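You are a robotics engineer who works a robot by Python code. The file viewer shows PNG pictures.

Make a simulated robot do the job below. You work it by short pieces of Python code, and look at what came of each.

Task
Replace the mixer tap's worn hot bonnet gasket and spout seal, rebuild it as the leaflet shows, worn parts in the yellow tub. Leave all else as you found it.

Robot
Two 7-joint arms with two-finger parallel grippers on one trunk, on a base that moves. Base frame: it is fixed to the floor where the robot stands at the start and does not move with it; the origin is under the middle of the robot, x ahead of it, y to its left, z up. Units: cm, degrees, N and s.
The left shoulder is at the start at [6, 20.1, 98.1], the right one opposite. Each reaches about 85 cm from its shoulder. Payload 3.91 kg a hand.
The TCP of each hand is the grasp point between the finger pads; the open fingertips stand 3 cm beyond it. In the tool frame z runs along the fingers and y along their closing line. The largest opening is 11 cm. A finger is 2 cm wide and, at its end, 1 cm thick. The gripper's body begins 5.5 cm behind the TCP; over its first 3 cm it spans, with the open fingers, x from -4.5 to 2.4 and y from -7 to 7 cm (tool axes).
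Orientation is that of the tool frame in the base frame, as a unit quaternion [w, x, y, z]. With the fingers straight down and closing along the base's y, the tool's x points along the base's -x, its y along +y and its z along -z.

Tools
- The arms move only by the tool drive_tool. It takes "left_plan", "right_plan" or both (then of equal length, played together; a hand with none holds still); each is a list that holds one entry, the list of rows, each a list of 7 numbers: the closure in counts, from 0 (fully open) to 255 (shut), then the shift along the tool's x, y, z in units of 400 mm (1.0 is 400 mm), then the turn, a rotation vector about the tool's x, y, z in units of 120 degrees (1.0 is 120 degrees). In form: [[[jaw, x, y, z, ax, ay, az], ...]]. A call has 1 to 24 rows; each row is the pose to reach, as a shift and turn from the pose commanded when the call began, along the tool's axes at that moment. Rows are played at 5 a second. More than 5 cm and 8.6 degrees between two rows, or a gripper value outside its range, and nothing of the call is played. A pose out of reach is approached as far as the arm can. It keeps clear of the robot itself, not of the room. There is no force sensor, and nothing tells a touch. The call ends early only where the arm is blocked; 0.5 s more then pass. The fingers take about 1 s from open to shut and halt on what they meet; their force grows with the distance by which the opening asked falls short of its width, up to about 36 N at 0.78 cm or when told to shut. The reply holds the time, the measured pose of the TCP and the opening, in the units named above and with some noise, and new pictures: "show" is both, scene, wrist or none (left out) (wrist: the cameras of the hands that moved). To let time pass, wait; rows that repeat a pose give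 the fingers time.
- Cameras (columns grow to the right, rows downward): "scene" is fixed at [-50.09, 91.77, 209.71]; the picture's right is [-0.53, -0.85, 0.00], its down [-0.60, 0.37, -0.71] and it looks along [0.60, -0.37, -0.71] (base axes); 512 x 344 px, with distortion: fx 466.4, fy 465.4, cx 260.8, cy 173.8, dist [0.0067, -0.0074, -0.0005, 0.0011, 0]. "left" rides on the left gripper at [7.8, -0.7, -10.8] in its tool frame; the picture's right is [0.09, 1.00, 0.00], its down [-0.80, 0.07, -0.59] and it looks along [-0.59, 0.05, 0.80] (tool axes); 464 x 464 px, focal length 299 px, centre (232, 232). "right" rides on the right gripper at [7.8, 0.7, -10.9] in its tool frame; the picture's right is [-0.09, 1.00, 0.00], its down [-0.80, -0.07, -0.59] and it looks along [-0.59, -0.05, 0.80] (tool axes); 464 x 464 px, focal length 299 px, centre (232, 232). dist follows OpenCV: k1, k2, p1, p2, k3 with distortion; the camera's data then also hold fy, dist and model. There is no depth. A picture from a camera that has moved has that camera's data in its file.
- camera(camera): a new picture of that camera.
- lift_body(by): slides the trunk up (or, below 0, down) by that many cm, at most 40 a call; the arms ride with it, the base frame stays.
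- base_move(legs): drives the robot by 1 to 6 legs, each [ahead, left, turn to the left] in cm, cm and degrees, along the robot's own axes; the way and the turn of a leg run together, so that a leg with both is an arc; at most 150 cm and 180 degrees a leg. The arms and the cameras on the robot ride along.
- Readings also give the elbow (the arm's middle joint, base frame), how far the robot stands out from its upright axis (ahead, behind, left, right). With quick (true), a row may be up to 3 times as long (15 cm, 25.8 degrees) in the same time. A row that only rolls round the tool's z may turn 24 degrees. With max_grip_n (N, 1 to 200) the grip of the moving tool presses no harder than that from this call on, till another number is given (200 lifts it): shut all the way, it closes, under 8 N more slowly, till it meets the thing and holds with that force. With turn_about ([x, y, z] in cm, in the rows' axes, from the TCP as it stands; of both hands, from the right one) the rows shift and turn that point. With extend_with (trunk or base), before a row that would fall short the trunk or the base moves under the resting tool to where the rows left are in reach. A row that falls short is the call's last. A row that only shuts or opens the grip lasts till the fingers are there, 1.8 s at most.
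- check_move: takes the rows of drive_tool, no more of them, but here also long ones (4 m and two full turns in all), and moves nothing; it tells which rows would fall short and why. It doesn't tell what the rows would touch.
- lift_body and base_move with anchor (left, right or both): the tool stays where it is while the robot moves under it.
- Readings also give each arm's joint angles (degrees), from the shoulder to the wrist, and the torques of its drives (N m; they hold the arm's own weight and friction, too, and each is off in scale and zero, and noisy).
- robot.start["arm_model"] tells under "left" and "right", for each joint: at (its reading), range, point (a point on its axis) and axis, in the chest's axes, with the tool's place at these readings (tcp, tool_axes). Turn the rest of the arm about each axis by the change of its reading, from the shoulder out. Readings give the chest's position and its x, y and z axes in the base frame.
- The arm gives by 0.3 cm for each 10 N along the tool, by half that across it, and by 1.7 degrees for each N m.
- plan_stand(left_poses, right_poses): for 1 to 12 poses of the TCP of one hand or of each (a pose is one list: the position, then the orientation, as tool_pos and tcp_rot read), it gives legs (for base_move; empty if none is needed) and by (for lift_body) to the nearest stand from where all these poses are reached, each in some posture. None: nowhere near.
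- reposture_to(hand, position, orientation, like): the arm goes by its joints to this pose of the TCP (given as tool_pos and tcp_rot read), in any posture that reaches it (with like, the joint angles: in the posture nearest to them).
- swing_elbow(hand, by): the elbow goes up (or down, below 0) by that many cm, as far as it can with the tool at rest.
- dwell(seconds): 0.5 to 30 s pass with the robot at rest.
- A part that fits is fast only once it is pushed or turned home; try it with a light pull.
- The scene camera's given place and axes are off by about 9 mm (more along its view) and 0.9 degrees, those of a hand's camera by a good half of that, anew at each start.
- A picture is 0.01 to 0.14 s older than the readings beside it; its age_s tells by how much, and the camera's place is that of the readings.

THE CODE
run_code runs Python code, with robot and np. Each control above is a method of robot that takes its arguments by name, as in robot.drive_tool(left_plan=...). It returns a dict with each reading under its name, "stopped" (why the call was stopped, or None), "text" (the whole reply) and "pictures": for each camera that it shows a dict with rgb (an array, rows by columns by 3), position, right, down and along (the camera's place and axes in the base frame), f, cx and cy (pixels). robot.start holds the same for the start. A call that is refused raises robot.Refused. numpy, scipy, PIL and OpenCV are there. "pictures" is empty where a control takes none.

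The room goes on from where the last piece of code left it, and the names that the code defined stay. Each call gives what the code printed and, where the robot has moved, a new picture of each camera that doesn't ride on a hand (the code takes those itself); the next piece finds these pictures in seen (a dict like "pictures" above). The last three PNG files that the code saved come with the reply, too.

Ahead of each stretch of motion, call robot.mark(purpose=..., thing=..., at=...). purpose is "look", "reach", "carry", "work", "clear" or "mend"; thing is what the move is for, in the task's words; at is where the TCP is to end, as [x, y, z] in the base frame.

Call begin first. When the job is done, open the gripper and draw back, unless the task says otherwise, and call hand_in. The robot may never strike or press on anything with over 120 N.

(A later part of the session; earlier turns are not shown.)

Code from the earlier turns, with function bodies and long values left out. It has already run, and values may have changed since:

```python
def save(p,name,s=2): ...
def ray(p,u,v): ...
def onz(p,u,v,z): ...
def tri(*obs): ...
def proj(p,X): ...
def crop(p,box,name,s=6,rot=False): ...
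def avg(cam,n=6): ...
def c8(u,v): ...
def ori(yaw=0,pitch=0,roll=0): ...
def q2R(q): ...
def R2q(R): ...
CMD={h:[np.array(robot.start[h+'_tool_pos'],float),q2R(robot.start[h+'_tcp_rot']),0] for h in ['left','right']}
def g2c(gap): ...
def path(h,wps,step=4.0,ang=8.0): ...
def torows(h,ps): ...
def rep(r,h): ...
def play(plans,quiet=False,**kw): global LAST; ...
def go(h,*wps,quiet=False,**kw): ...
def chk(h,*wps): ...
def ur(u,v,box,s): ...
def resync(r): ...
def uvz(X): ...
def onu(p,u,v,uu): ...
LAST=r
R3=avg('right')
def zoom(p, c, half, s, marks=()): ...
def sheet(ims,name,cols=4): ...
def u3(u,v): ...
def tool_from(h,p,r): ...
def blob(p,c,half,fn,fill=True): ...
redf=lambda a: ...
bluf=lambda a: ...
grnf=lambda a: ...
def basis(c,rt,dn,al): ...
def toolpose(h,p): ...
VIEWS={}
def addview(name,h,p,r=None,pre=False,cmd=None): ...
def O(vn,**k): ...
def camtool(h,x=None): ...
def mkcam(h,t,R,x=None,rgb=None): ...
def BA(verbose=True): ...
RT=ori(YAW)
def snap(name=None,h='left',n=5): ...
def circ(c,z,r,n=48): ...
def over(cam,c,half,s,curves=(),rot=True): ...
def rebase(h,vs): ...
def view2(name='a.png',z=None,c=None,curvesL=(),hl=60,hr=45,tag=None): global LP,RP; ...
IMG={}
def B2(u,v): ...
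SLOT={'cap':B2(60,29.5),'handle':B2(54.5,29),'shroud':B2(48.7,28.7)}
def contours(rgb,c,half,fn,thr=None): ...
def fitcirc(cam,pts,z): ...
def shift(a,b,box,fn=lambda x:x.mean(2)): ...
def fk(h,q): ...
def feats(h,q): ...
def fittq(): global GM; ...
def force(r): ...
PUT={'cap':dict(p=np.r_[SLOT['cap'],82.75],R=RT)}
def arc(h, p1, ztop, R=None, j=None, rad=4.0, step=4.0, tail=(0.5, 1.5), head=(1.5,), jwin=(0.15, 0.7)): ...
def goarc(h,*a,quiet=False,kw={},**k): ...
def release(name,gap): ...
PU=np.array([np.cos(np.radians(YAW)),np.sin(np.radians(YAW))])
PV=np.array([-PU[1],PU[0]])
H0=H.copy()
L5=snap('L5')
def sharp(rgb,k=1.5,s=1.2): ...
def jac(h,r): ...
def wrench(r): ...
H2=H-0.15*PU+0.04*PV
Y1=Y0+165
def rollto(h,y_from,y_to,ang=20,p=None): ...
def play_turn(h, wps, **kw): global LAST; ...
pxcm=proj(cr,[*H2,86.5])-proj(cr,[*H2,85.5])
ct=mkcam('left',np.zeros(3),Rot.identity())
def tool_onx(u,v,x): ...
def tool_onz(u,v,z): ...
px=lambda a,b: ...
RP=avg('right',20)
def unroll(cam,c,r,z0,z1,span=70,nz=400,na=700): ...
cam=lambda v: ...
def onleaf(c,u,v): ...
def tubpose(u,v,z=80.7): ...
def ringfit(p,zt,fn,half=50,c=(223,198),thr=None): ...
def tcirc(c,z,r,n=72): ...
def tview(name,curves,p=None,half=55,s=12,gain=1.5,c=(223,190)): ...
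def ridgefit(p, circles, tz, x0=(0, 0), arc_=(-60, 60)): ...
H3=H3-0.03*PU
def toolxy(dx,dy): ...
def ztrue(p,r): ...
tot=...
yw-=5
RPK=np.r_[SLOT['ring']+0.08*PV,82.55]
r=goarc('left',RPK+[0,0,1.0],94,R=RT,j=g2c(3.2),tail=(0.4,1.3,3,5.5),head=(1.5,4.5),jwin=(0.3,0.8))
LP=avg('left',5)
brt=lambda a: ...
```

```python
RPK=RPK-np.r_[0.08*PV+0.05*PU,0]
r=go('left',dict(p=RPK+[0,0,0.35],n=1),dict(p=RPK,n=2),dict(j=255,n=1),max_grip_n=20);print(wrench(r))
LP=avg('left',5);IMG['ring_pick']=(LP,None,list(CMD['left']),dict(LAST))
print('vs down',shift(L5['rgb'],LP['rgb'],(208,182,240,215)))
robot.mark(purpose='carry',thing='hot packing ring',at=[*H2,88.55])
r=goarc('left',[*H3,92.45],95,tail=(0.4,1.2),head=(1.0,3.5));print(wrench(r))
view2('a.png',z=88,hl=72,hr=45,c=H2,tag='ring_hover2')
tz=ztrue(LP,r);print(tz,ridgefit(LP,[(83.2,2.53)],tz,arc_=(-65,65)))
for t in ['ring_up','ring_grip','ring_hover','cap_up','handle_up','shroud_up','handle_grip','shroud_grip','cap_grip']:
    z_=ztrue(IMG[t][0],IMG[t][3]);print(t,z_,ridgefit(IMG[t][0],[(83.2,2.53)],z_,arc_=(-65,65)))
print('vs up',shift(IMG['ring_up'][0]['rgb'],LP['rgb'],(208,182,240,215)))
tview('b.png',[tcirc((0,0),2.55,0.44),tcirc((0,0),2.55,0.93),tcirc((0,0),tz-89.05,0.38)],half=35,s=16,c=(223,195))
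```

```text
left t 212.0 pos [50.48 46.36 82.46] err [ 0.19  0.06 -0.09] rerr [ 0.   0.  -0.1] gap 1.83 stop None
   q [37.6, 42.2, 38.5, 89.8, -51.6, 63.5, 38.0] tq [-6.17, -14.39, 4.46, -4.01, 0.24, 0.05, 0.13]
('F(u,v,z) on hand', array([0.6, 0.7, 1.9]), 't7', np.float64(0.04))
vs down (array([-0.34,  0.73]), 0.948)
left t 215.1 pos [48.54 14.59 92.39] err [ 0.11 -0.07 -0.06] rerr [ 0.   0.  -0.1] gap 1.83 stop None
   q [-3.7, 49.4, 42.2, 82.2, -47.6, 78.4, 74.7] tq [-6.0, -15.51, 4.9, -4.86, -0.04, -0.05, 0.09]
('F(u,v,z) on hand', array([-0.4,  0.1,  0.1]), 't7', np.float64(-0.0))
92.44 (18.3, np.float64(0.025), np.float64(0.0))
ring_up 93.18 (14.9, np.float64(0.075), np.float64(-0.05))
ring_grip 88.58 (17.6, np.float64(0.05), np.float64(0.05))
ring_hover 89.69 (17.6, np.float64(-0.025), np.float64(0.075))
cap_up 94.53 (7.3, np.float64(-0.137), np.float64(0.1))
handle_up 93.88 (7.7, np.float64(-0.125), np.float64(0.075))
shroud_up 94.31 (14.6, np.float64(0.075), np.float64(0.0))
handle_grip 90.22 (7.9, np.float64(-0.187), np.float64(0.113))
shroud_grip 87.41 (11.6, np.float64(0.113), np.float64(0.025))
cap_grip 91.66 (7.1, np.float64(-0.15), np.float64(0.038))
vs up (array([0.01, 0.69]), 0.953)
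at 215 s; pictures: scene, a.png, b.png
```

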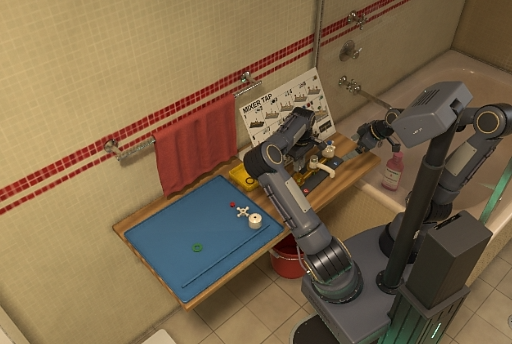

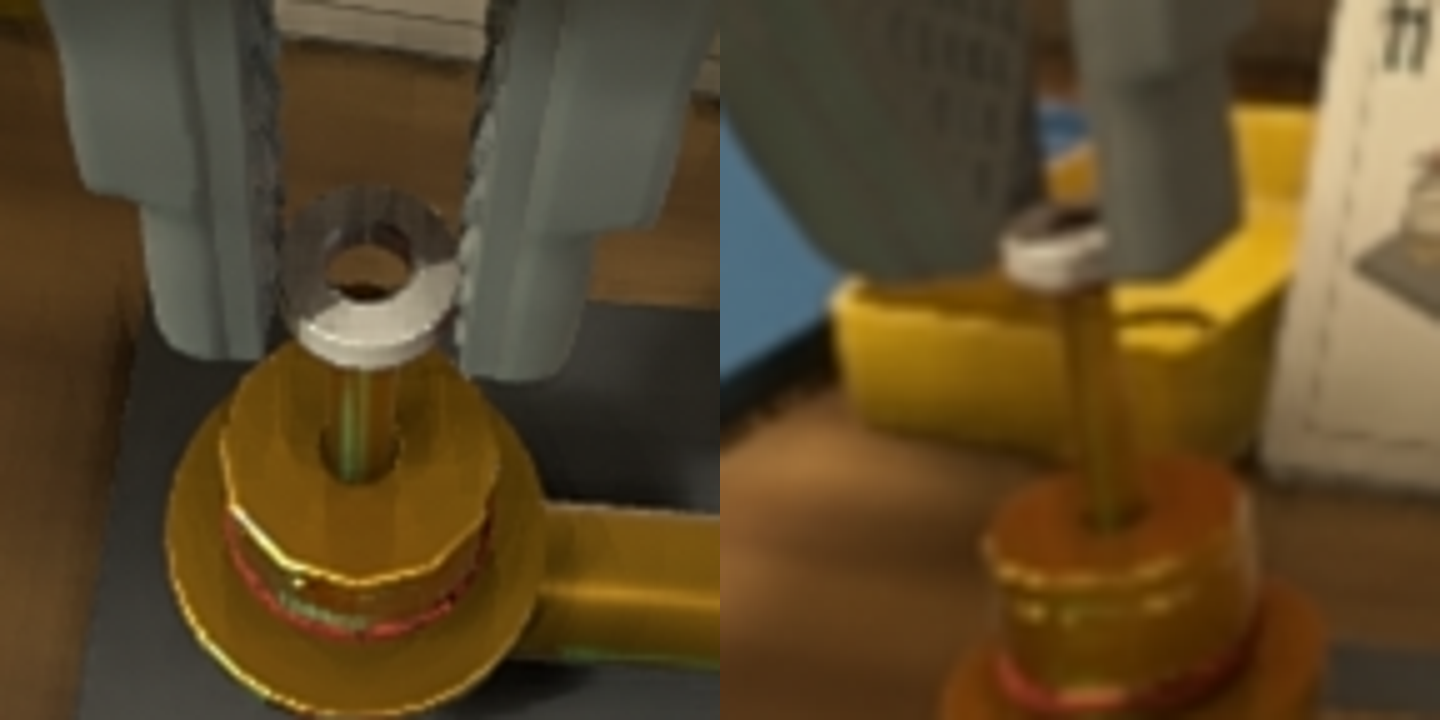

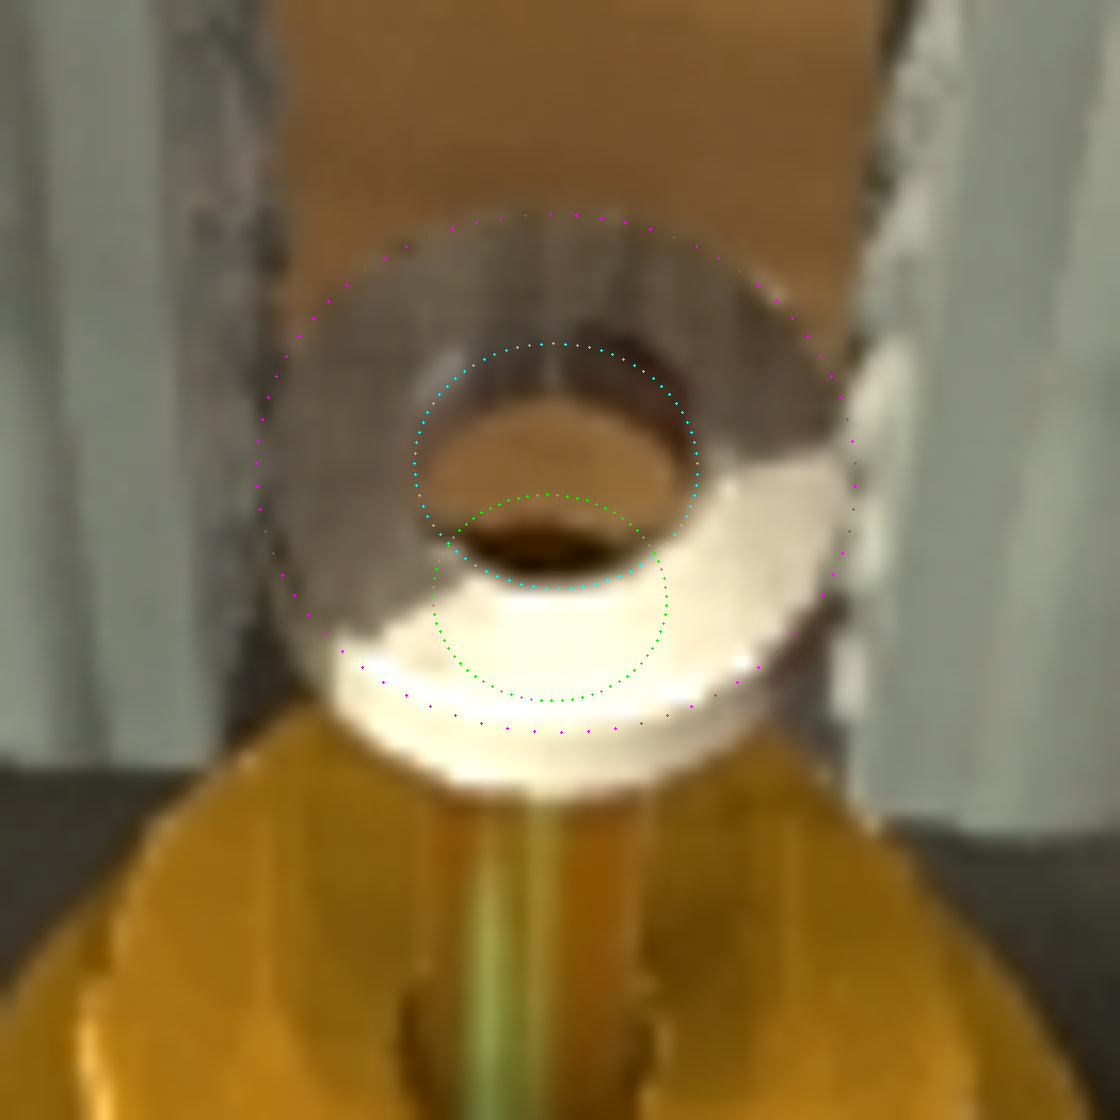

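```python
H5=H3-0.04*PU
robot.mark(purpose='work',thing='hot packing ring',at=[*H5,88.45])
r=go('left',dict(p=[*H5,92.2],n=1),dict(p=[*H5,91.5],n=3));w=wrench(r);print(w)
view2('a.png',z=88,hl=72,hr=45,c=H2,tag='ring_in1')
if w[1][2]<2:
    r=go('left',dict(p=[*H5,89.1],n=3),dict(p=[*H5,88.35],n=3));w=wrench(r);print(w)
    view2('b.png',z=86,hl=72,hr=45,c=H2,tag='ring_in2')
```

```text
left t 216.2 pos [48.5  14.57 91.41] err [ 0.11 -0.07 -0.09] rerr [ 0.   0.  -0.1] gap 1.83 stop None
   q [-3.5, 49.9, 41.7, 83.1, -48.1, 77.0, 75.0] tq [-6.69, -15.49, 5.02, -4.87, 0.08, -0.03, 0.13]
('F(u,v,z) on hand', array([ 0.2,  0.3, -0.4]), 't7', np.float64(0.04))
left t 217.6 pos [48.56 14.57 88.61] err [ 0.17 -0.07  0.26] rerr [-0.1 -0.1 -0.1] gap 1.83 stop None
   q [-3.1, 51.9, 39.8, 85.1, -49.6, 73.1, 76.0] tq [-5.64, -12.39, 3.17, -3.84, -0.02, -0.13, 0.08]
('F(u,v,z) on hand', array([-0.5,  0.6,  7.3]), 't7', np.float64(-0.01))
at 218 s; pictures: scene, a.png, b.png
```

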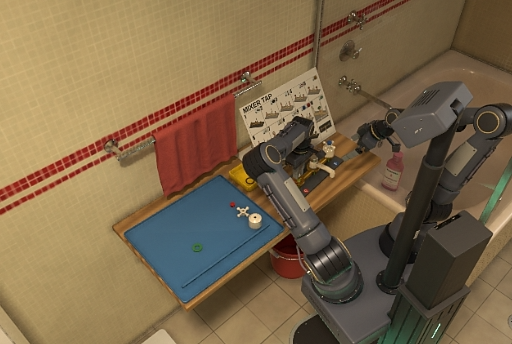

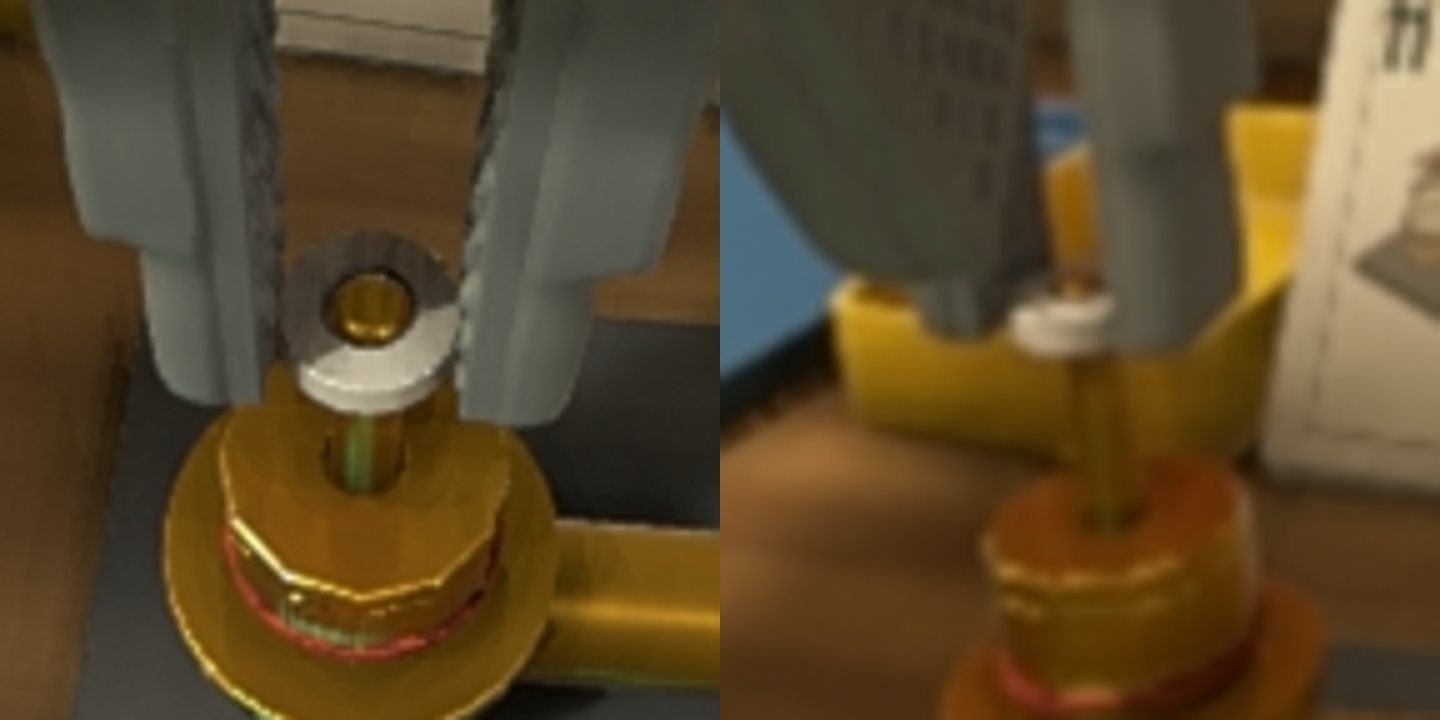

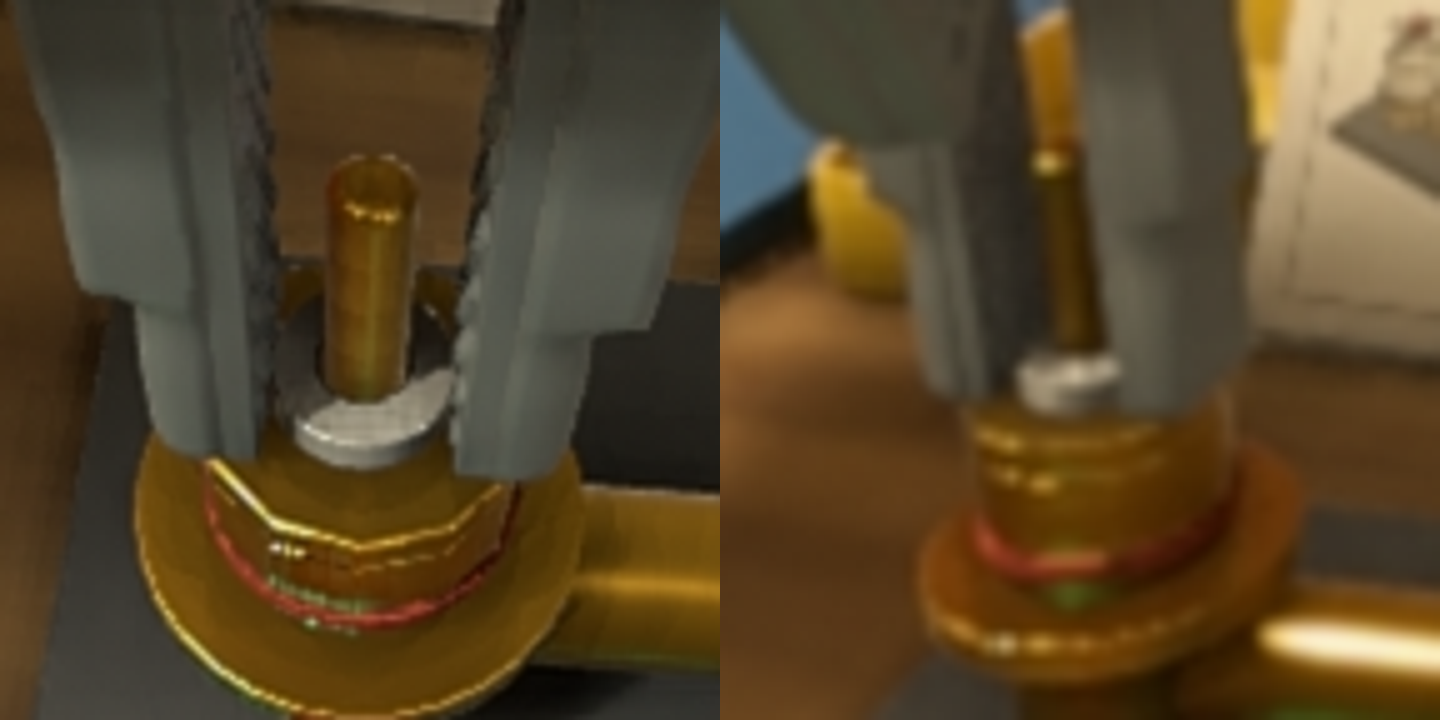

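```python
robot.mark(purpose='clear',thing='hot packing ring',at=[*H5,94])
r=go('left',dict(p=[*H5,88.7],j=g2c(3.4),n=1,jnow=True),quiet=True)
view2('a.png',z=86,hl=72,hr=45,c=H2,tag='ring_done')
SP=PUT['shroud']['p']+[0,0,0.08]
robot.mark(purpose='reach',thing='hot shroud',at=list(SP))
r=goarc('left',SP,94.5,j=g2c(6.6),tail=(0.4,1.3,3,5),head=(1.5,4.0),jwin=(0.15,0.6));print(wrench(r))
LP=avg('left',5);IMG['shroud_pick']=(LP,None,list(CMD['left']),dict(LAST))
print(shift(IMG['shroud_down'][0]['rgb'],LP['rgb'],(203,205,243,245)))
crop(LP,(123,110,323,280),'b.png',5,rot=True)
```

```text
left t 221.5 pos [41.44 37.88 83.67] err [ 0.11  0.   -0.06] rerr [-0.2  0.1 -0. ] gap 6.59 stop None
   q [33.9, 31.5, 40.2, 113.0, -50.5, 55.4, 54.6] tq [-4.62, -12.57, 3.99, -3.83, 0.02, -0.03, 0.09]
('F(u,v,z) on hand', array([-0.1,  0. ,  0.2]), 't7', np.float64(-0.0))
(array([-1.59, -0.47]), 0.949)
at 222 s; pictures: scene, a.png, b.png
```

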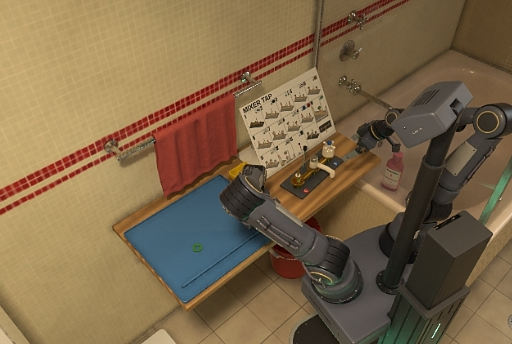

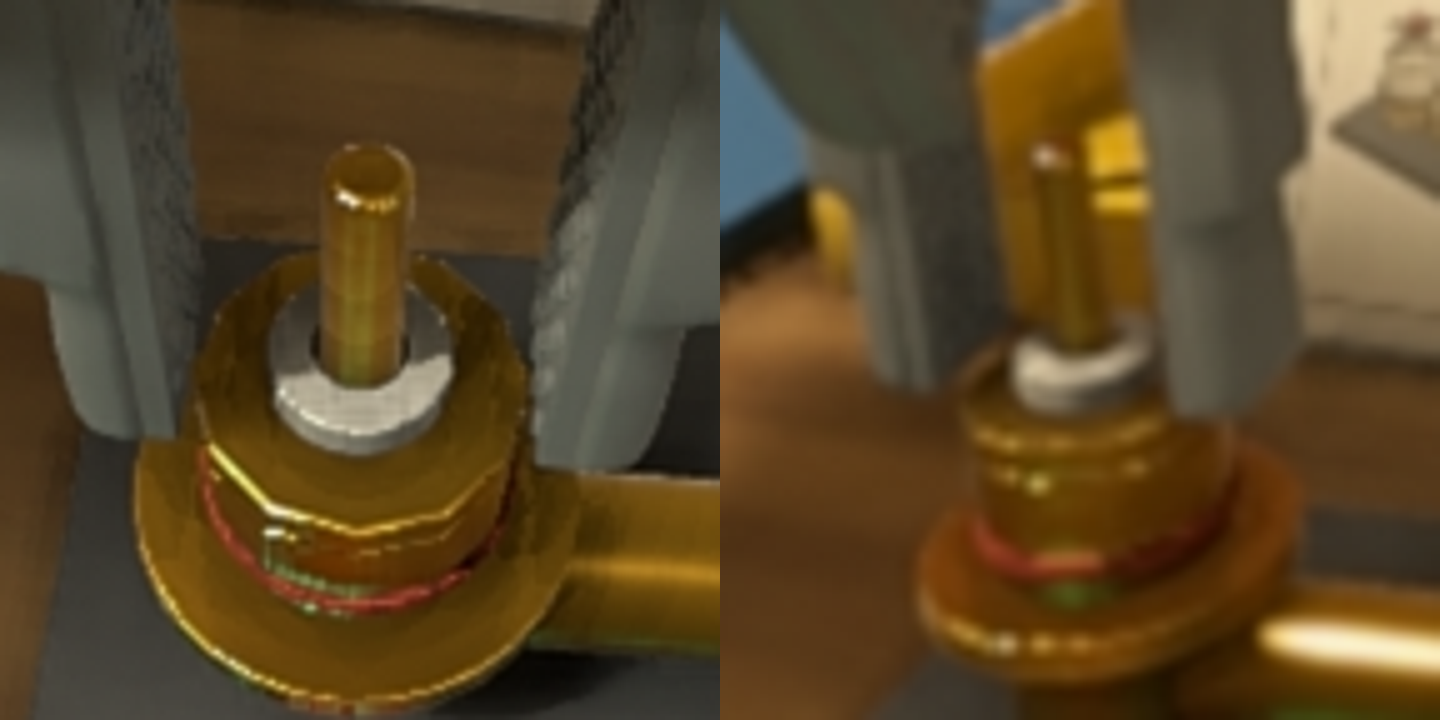

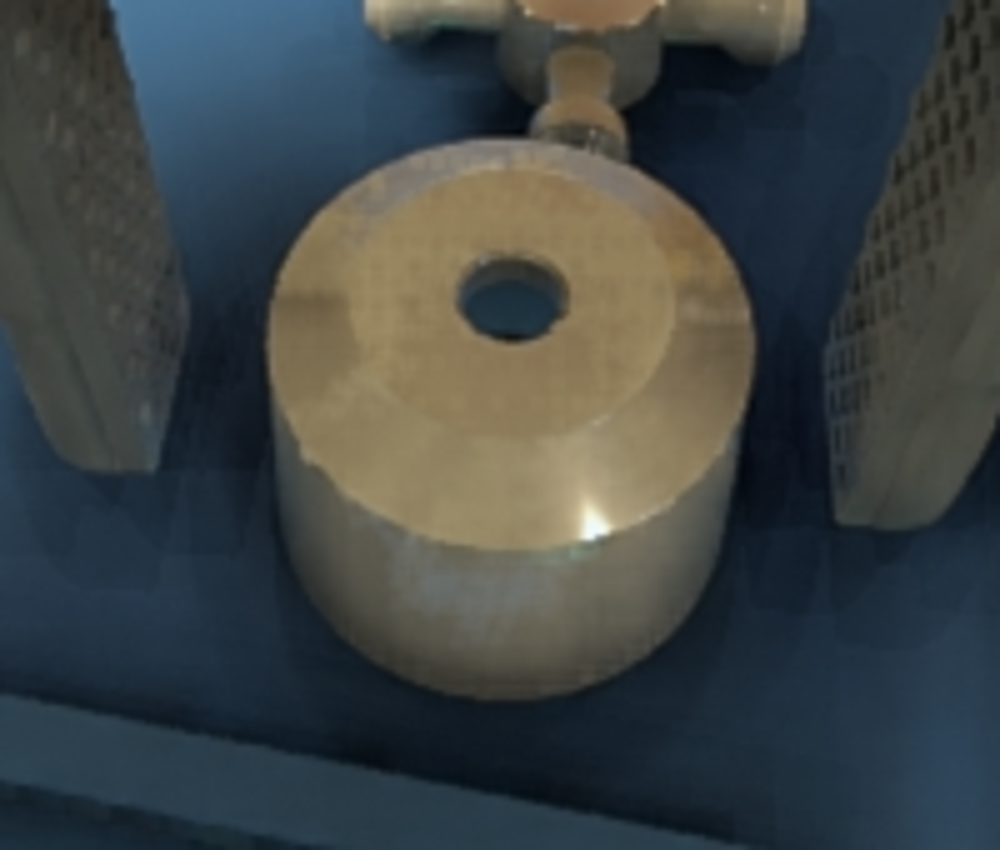

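```python
r=go('left',dict(p=SP-np.r_[0.05*PV,0],j=255,n=1),max_grip_n=25);print(wrench(r))
LP=avg('left',5);print('in hand',shift(IMG['shroud_down'][0]['rgb'],LP['rgb'],(203,205,243,245)))
def goseq(h,first,*wps,**kw):
    c0=list(CMD[h]);CMD[h]=list(first[-1]);pl=first+path(h,wps);CMD[h]=c0
    return play({h:pl},**kw)
H6=H3+0.05*PU
robot.mark(purpose='carry',thing='hot shroud',at=[*H6,87.35])
r=goseq('left',arc('left',[*H6,93.9],95.8,tail=(),head=(1.2,4.0)),dict(p=[*H6,91.8],n=1),dict(p=[*H6,90.7],n=1),dict(p=[*H6,90.2],n=1));print(wrench(r))
view2('a.png',z=88,hl=90,hr=45,c=H2,tag='shroud_hover2')
tz=ztrue(LP,r);print(tz)
print('vs up',shift(IMG['shroud_up'][0]['rgb'],LP['rgb'],(203,205,243,245)))
tview('b.png',[tcirc((0.05,0),0.5,0.47),tcirc((0.05,0),tz-89.05,0.33)],half=35,s=16,c=(222,220))
```

```text
left t 223.5 pos [41.46 37.78 83.67] err [ 0.12 -0.05 -0.06] rerr [-0.3  0.2 -0. ] gap 4.59 stop None
   q [33.8, 31.6, 40.1, 112.7, -50.3, 55.7, 54.3] tq [-4.92, -12.63, 4.13, -4.16, 0.03, 0.02, 0.1]
('F(u,v,z) on hand', array([-0. , -0.1, -0.9]), 't7', np.float64(0.01))
in hand (array([ 0.1 , -1.35]), 0.962)
left t 226.5 pos [48.57 14.62 90.2 ] err [ 0.09 -0.05  0.  ] rerr [-0.4  0.1 -0.1] gap 4.59 stop None
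   q [-2.7, 51.1, 41.7, 84.1, -49.2, 75.4, 75.6] tq [-6.33, -15.45, 5.05, -5.27, 0.03, 0.1, 0.05]
('F(u,v,z) on hand', array([-0.1, -0.3, -0.9]), 't7', np.float64(-0.04))
90.23
vs up (array([ 0.22, -0.71]), 0.921)
at 227 s; pictures: scene, a.png, b.png
```

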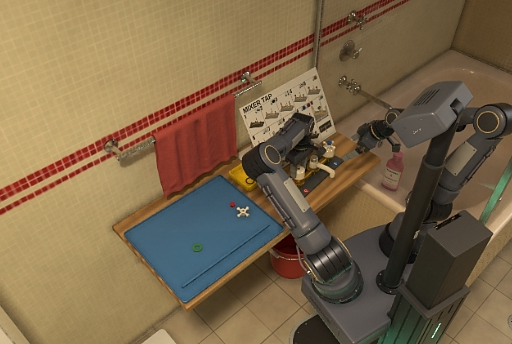

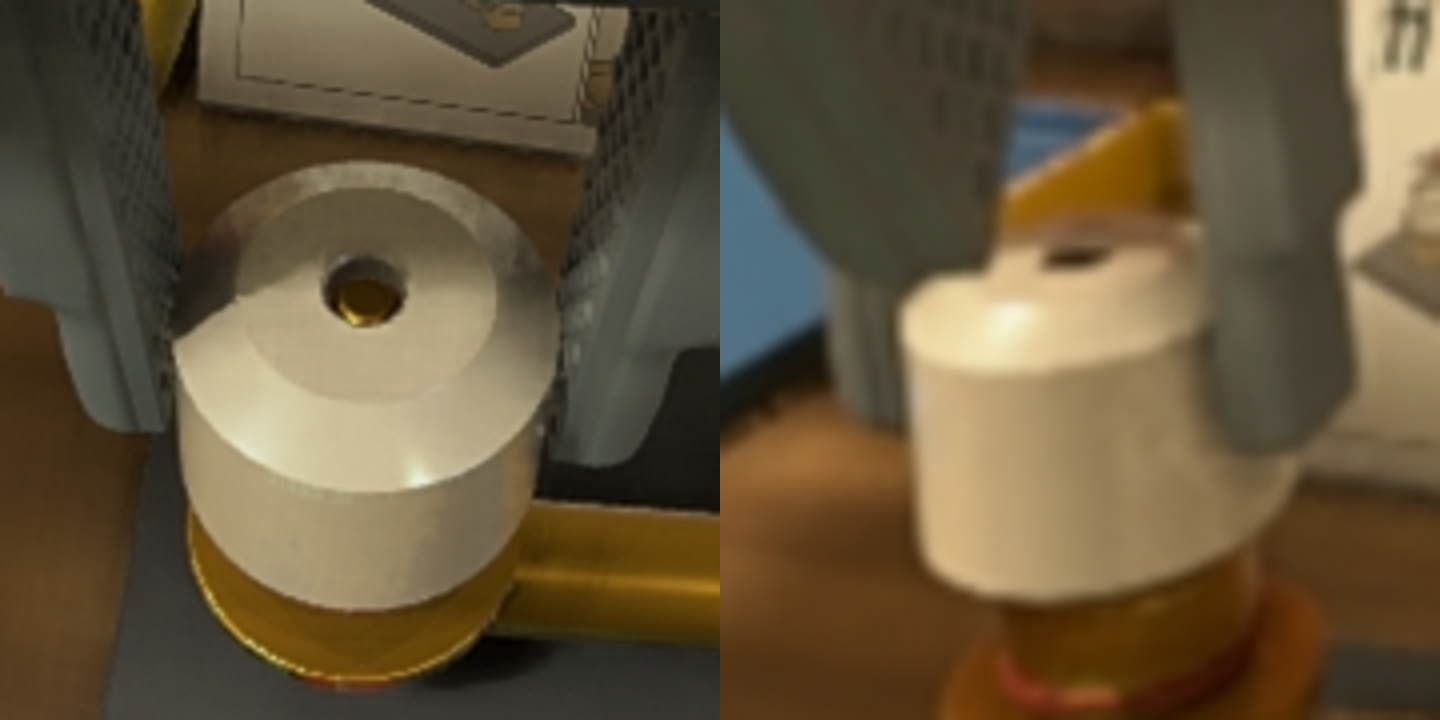

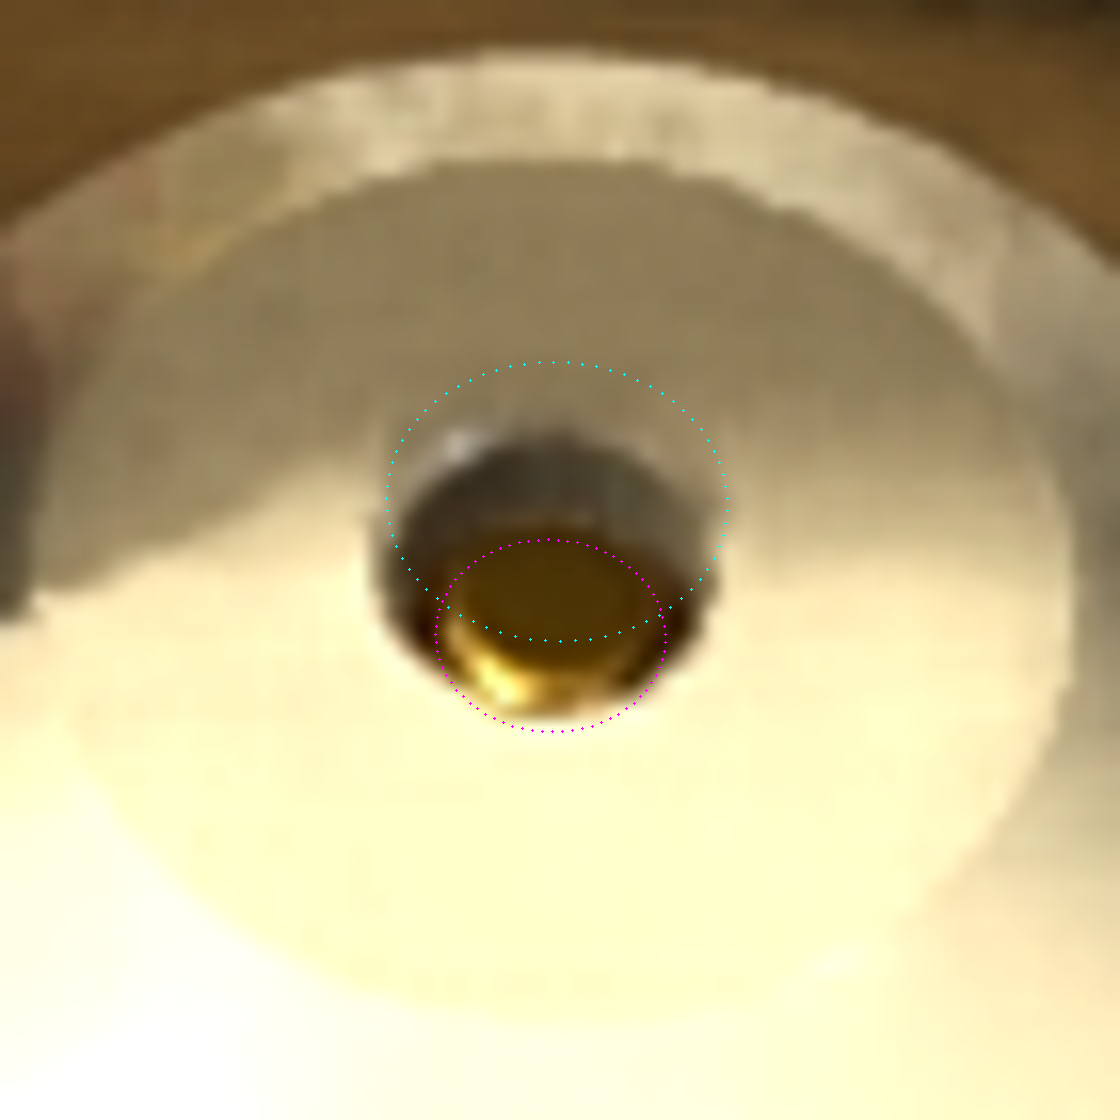

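```python
print(ridgefit(LP,[(83.2,2.53)],tz,arc_=(-55,55)))
H6=H6+0.09*PU
robot.mark(purpose='work',thing='hot shroud',at=[*H6,87.3])
r=go('left',dict(p=[*H6,90.1],n=1),dict(p=[*H6,89.4],n=3));w=wrench(r);print(w)
view2('a.png',z=87,hl=90,hr=45,c=H2,tag='shroud_in1')
if w[1][2]<2:
    r=go('left',dict(p=[*H6,88.0],n=2),dict(p=[*H6,87.25],n=3));w=wrench(r);print(w)
    view2('b.png',z=85.5,hl=90,hr=45,c=H2,tag='shroud_in2');print(ztrue(LP,r))
    print(shift(IMG['shroud_grip'][1]['rgb'],RP['rgb'],(312,125,345,160)))
```

```text
(18.1, np.float64(-0.012), np.float64(0.025))
left t 227.6 pos [48.7  14.56 89.42] err [ 0.14 -0.14  0.02] rerr [-0.2  0.1 -0.1] gap 4.59 stop None
   q [-2.6, 51.8, 41.1, 84.3, -49.7, 74.5, 75.7] tq [-6.74, -15.64, 5.11, -4.78, 0.02, -0.04, 0.09]
('F(u,v,z) on hand', array([-0.1,  0.3, -0.5]), 't7', np.float64(-0.0))
left t 228.8 pos [48.65 14.56 87.47] err [ 0.09 -0.14  0.22] rerr [-0.3 -0.1 -0.1] gap 4.6 stop None
   q [-2.4, 53.2, 39.8, 85.3, -50.7, 72.0, 76.3] tq [-6.29, -13.53, 3.75, -4.06, 0.02, -0.02, 0.04]
('F(u,v,z) on hand', array([-0.2,  0.3,  4.6]), 't7', np.float64(-0.05))
87.45
(array([-0.13,  0.65]), 0.977)
at 229 s; pictures: scene, a.png, b.png
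```

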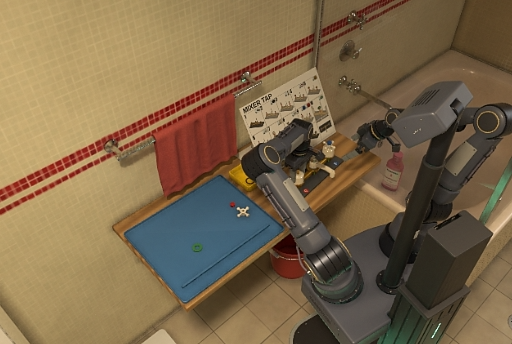

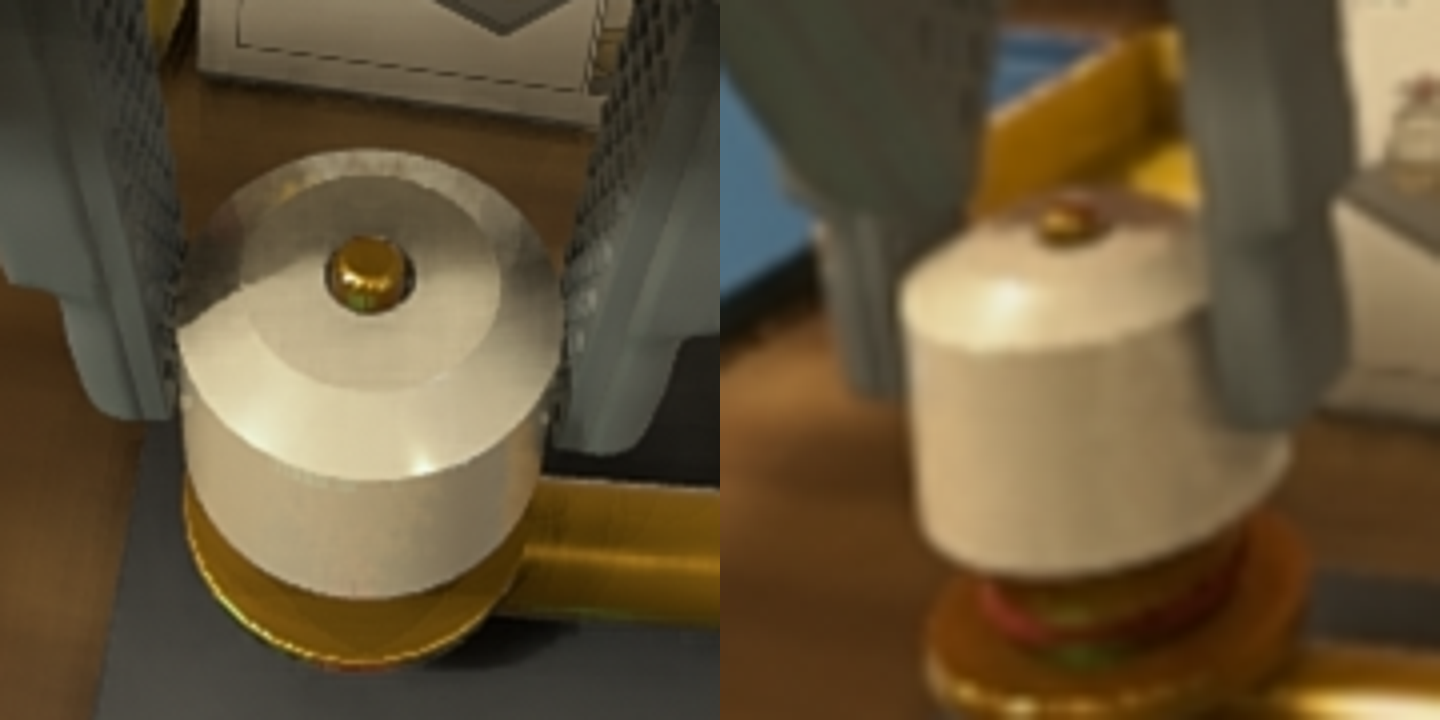

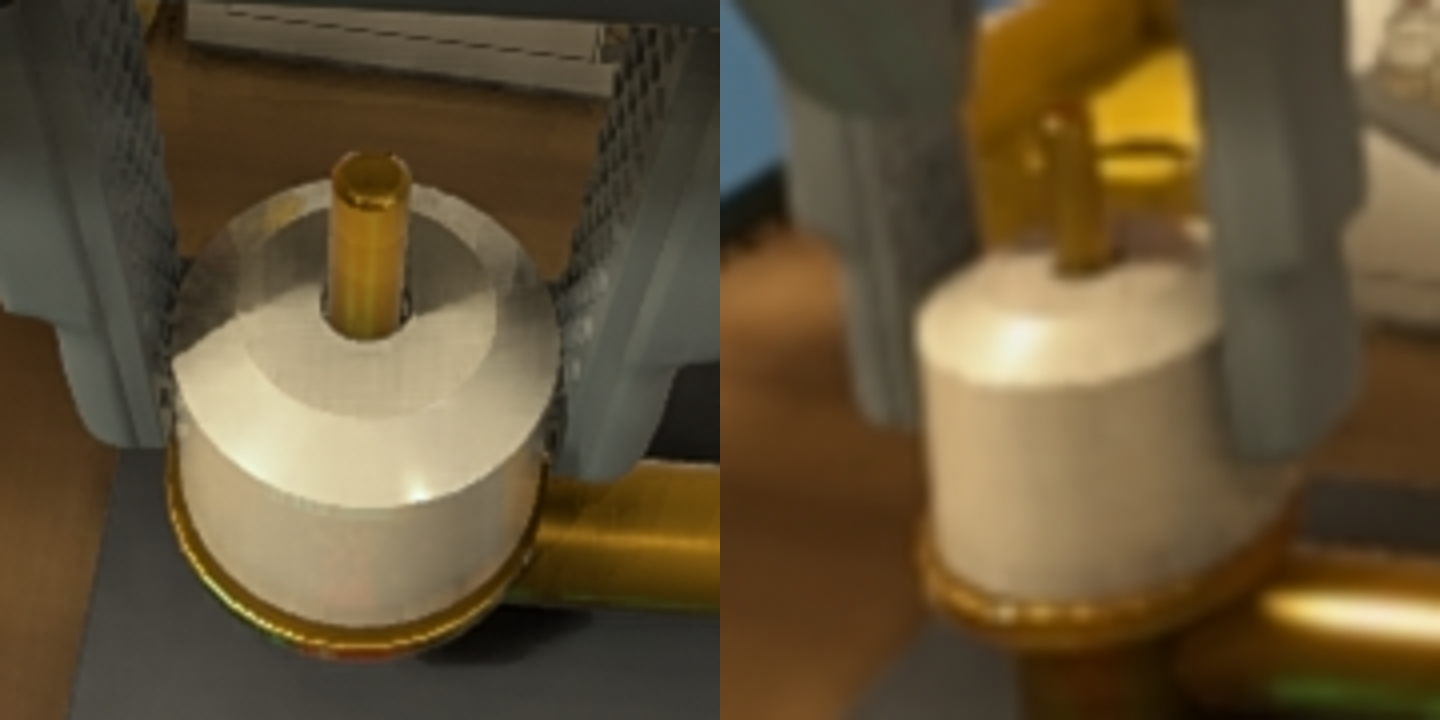

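```python
sb=(312,125,345,160)
r=go('left',dict(p=[*H6,86.95],n=2),max_grip_n=200);print(wrench(r))
view2('a.png',z=85.5,hl=90,hr=45,c=H2,tag='shroud_press');print(ztrue(LP,r),shift(IMG['shroud_grip'][1]['rgb'],RP['rgb'],sb))
r=go('left',dict(p=[*H6,87.55],n=2));print(wrench(r))
view2('b.png',z=85.5,hl=90,hr=45,c=H2,tag='shroud_pull');print(ztrue(LP,r),shift(IMG['shroud_grip'][1]['rgb'],RP['rgb'],sb))
```

```text
left t 229.4 pos [48.65 14.56 87.47] err [ 0.09 -0.14  0.52] rerr [-0.3 -0.1 -0.1] gap 4.59 stop None
   q [-2.4, 53.2, 39.7, 85.3, -50.7, 72.0, 76.2] tq [-4.81, -11.59, 2.36, -1.82, 0.15, 0.03, 0.14]
('F(u,v,z) on hand', array([ 0.6, -0.1, 11.4]), 't7', np.float64(0.05))
87.44 (array([-0.21,  0.83]), 0.978)
left t 230.1 pos [48.73 14.68 87.45] err [ 0.17 -0.02 -0.1 ] rerr [-0.2  0.1 -0.1] gap 4.59 stop None
   q [-2.4, 53.0, 39.7, 85.6, -50.6, 72.0, 76.2] tq [-6.09, -15.75, 5.01, -4.46, 0.11, 0.15, 0.07]
('F(u,v,z) on hand', array([ 0.4, -0.6, -0.4]), 't7', np.float64(-0.02))
87.41 (array([1.07, 0.5 ]), 0.979)
at 230 s; pictures: scene, a.png, b.png
```

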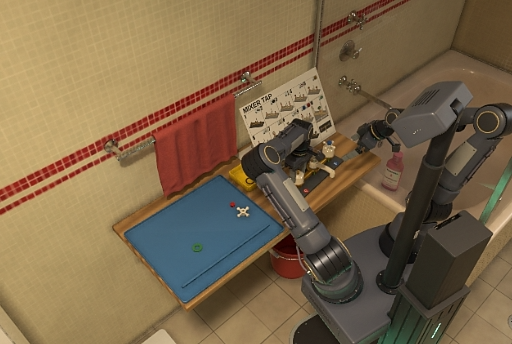

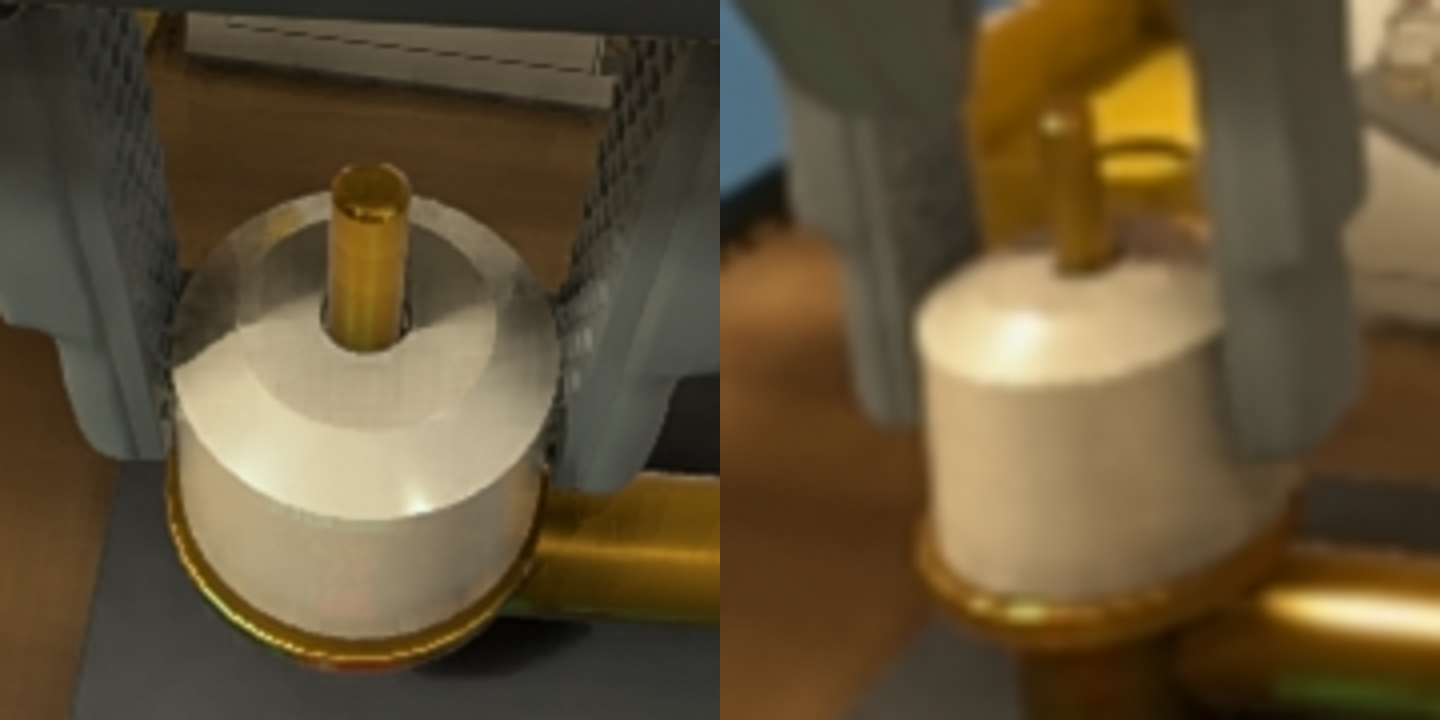

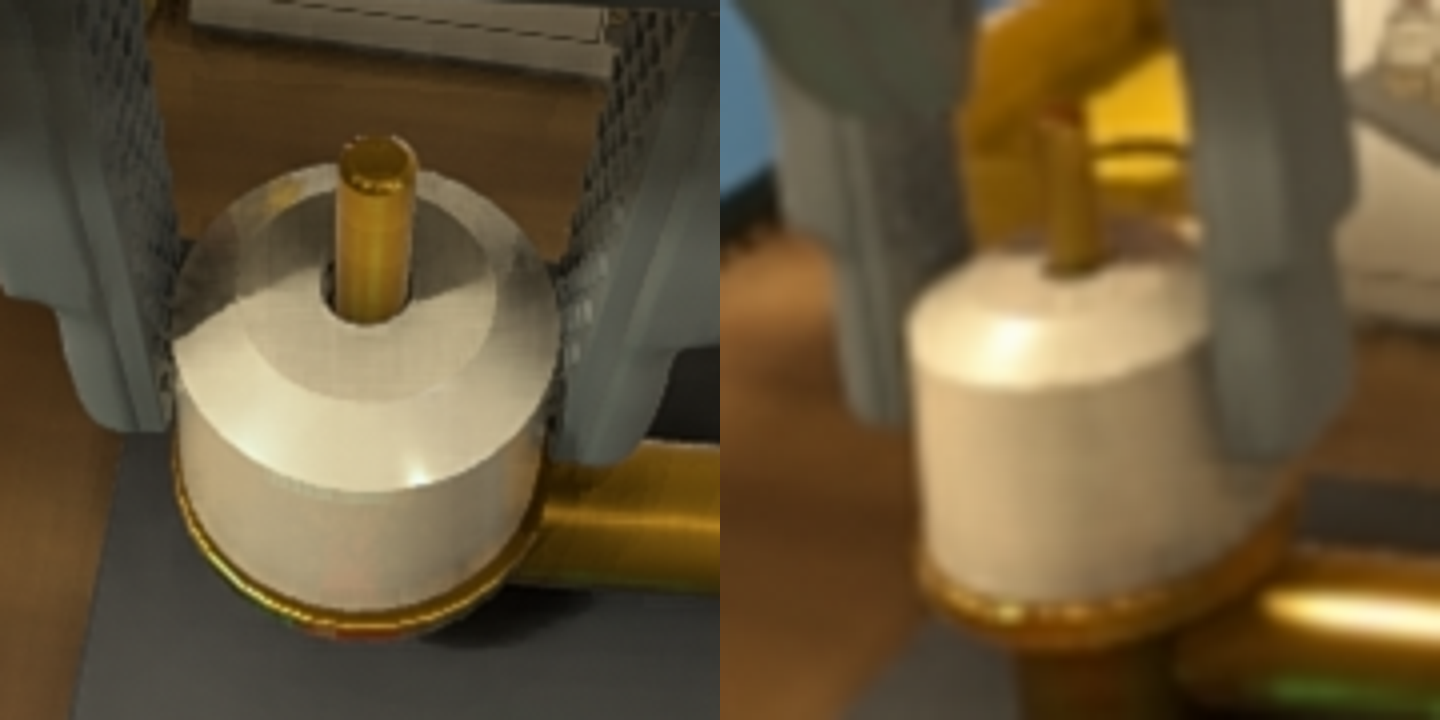

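```python
sb2=(318,128,342,158)
for a,b in [('shroud_open','shroud_grip'),('shroud_open','shroud_in2'),('shroud_open','shroud_pull')]:
    print(a,b,shift(IMG[a][1]['rgb'],IMG[b][1]['rgb'],sb2),'flange',shift(IMG[a][1]['rgb'],IMG[b][1]['rgb'],(322,112,340,121)))
hb=(318,152,345,176)
print('handle',shift(IMG['handle_open'][1]['rgb'],IMG['handle_grip'][1]['rgb'],hb),'cap',shift(IMG['cap_open'][1]['rgb'],IMG['cap_grip'][1]['rgb'],(324,170,338,188)))
cr=VIEWS['R3']['cam']
print('px per cm: u',proj(cr,[*(H0+PU),85])-proj(cr,[*H0,85]),'v',proj(cr,[*(H0+PV),85])-proj(cr,[*H0,85]),'z',pxcm)
ims=[over(dict(cr,rgb=sharp(IMG[t][1]['rgb'])),proj(cr,[*H0,85]),30,8) for t in ['shroud_open','shroud_grip','shroud_pull']]
for t in ['shroud_open','shroud_grip','shroud_pull']:
    ims.append(over(dict(ct,rgb=IMG[t][0]['rgb']),(223,185),60,4))
sheet(ims,'a.png',3)
```

```text
shroud_open shroud_grip (array([-0.36, -0.09]), 0.998) flange (array([0.22, 0.  ]), 0.996)
shroud_open shroud_in2 (array([-0.3 ,  0.41]), 0.982) flange (array([1.8 , 0.36]), 0.893)
shroud_open shroud_pull (array([0.73, 0.3 ]), 0.983) flange (array([1.86, 0.55]), 0.885)
handle (array([-0.66, -0.08]), 0.974) cap (array([ 0.22, -0.03]), 0.935)
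px per cm: u [-4.545653    4.64283462] v [8.09692261 0.77280795] z [1.15578913 8.21213669]
at 230 s; pictures: a.png
```

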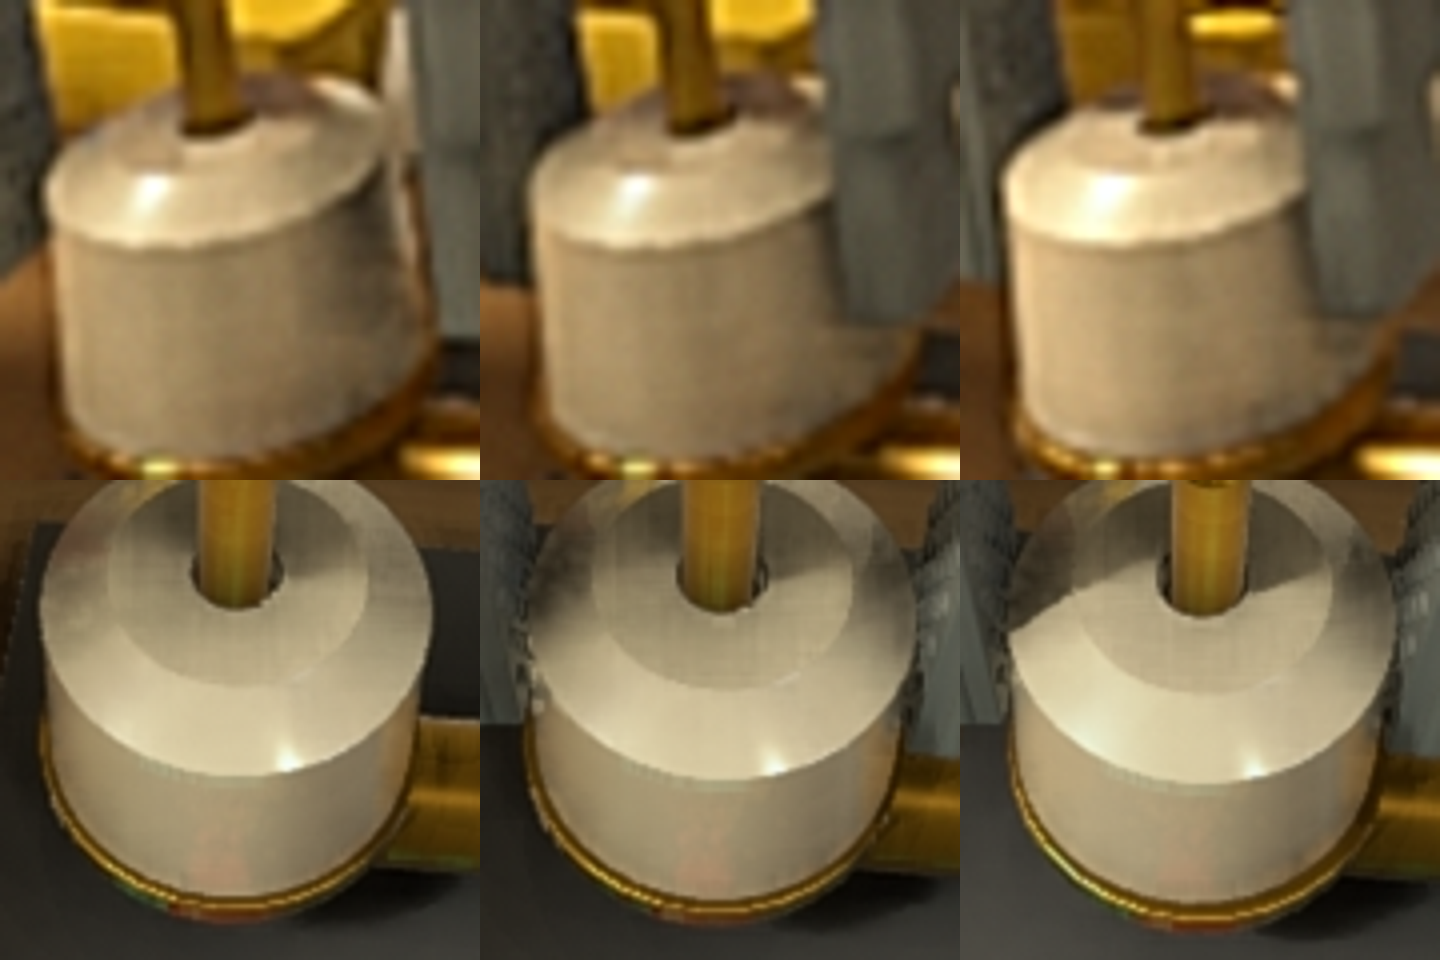

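```python
H6=H6-0.05*PU-0.06*PV
r=go('left',dict(p=[*H6,87.42],n=1),quiet=True)
robot.mark(purpose='clear',thing='hot shroud',at=[*H6,94])
r=go('left',dict(j=g2c(6.8),n=1,jnow=True));print(wrench(r))
view2('a.png',z=85.5,hl=90,hr=45,c=H2,tag='shroud_done');print(shift(IMG['shroud_open'][1]['rgb'],RP['rgb'],sb2))
HP=PUT['handle']['p']-np.r_[0.06*PV,0]
robot.mark(purpose='reach',thing='hot handle',at=list(HP))
r=goarc('left',HP,94.5,j=g2c(7.2),tail=(0.4,1.3,3,5),head=(1.5,4.5),jwin=(0.15,0.2));print(wrench(r))
LP=avg('left',5);IMG['handle_pick']=(LP,None,list(CMD['left']),dict(LAST))
print(shift(IMG['handle_down'][0]['rgb'],LP['rgb'],(203,182,243,215)))
crop(LP,(123,110,323,280),'b.png',5,rot=True)
```

```text
left t 231.3 pos [48.57 14.61 87.44] err [ 0.03 -0.02  0.02] rerr [-0.2  0.1 -0.1] gap 6.82 stop None
   q [-2.5, 53.2, 39.6, 85.4, -50.6, 71.9, 76.3] tq [-6.59, -15.43, 5.05, -4.69, 0.04, 0.07, 0.1]
('F(u,v,z) on hand', array([ 0.1, -0.1, -0.3]), 't7', np.float64(0.01))
(array([-0.21,  0.18]), 0.983)
left t 234.4 pos [47.88 39.16 82.78] err [ 0.16  0.06 -0.07] rerr [-0.2  0.1 -0.1] gap 7.18 stop None
   q [31.6, 40.3, 39.1, 98.9, -52.3, 61.1, 50.0] tq [-5.08, -15.3, 4.81, -3.95, 0.04, -0.03, 0.11]
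('F(u,v,z) on hand', array([-0.1, -0.2, -0.5]), 't7', np.float64(0.02))
(array([-0.12, -0.58]), 0.923)
at 234 s; pictures: scene, a.png, b.png
```

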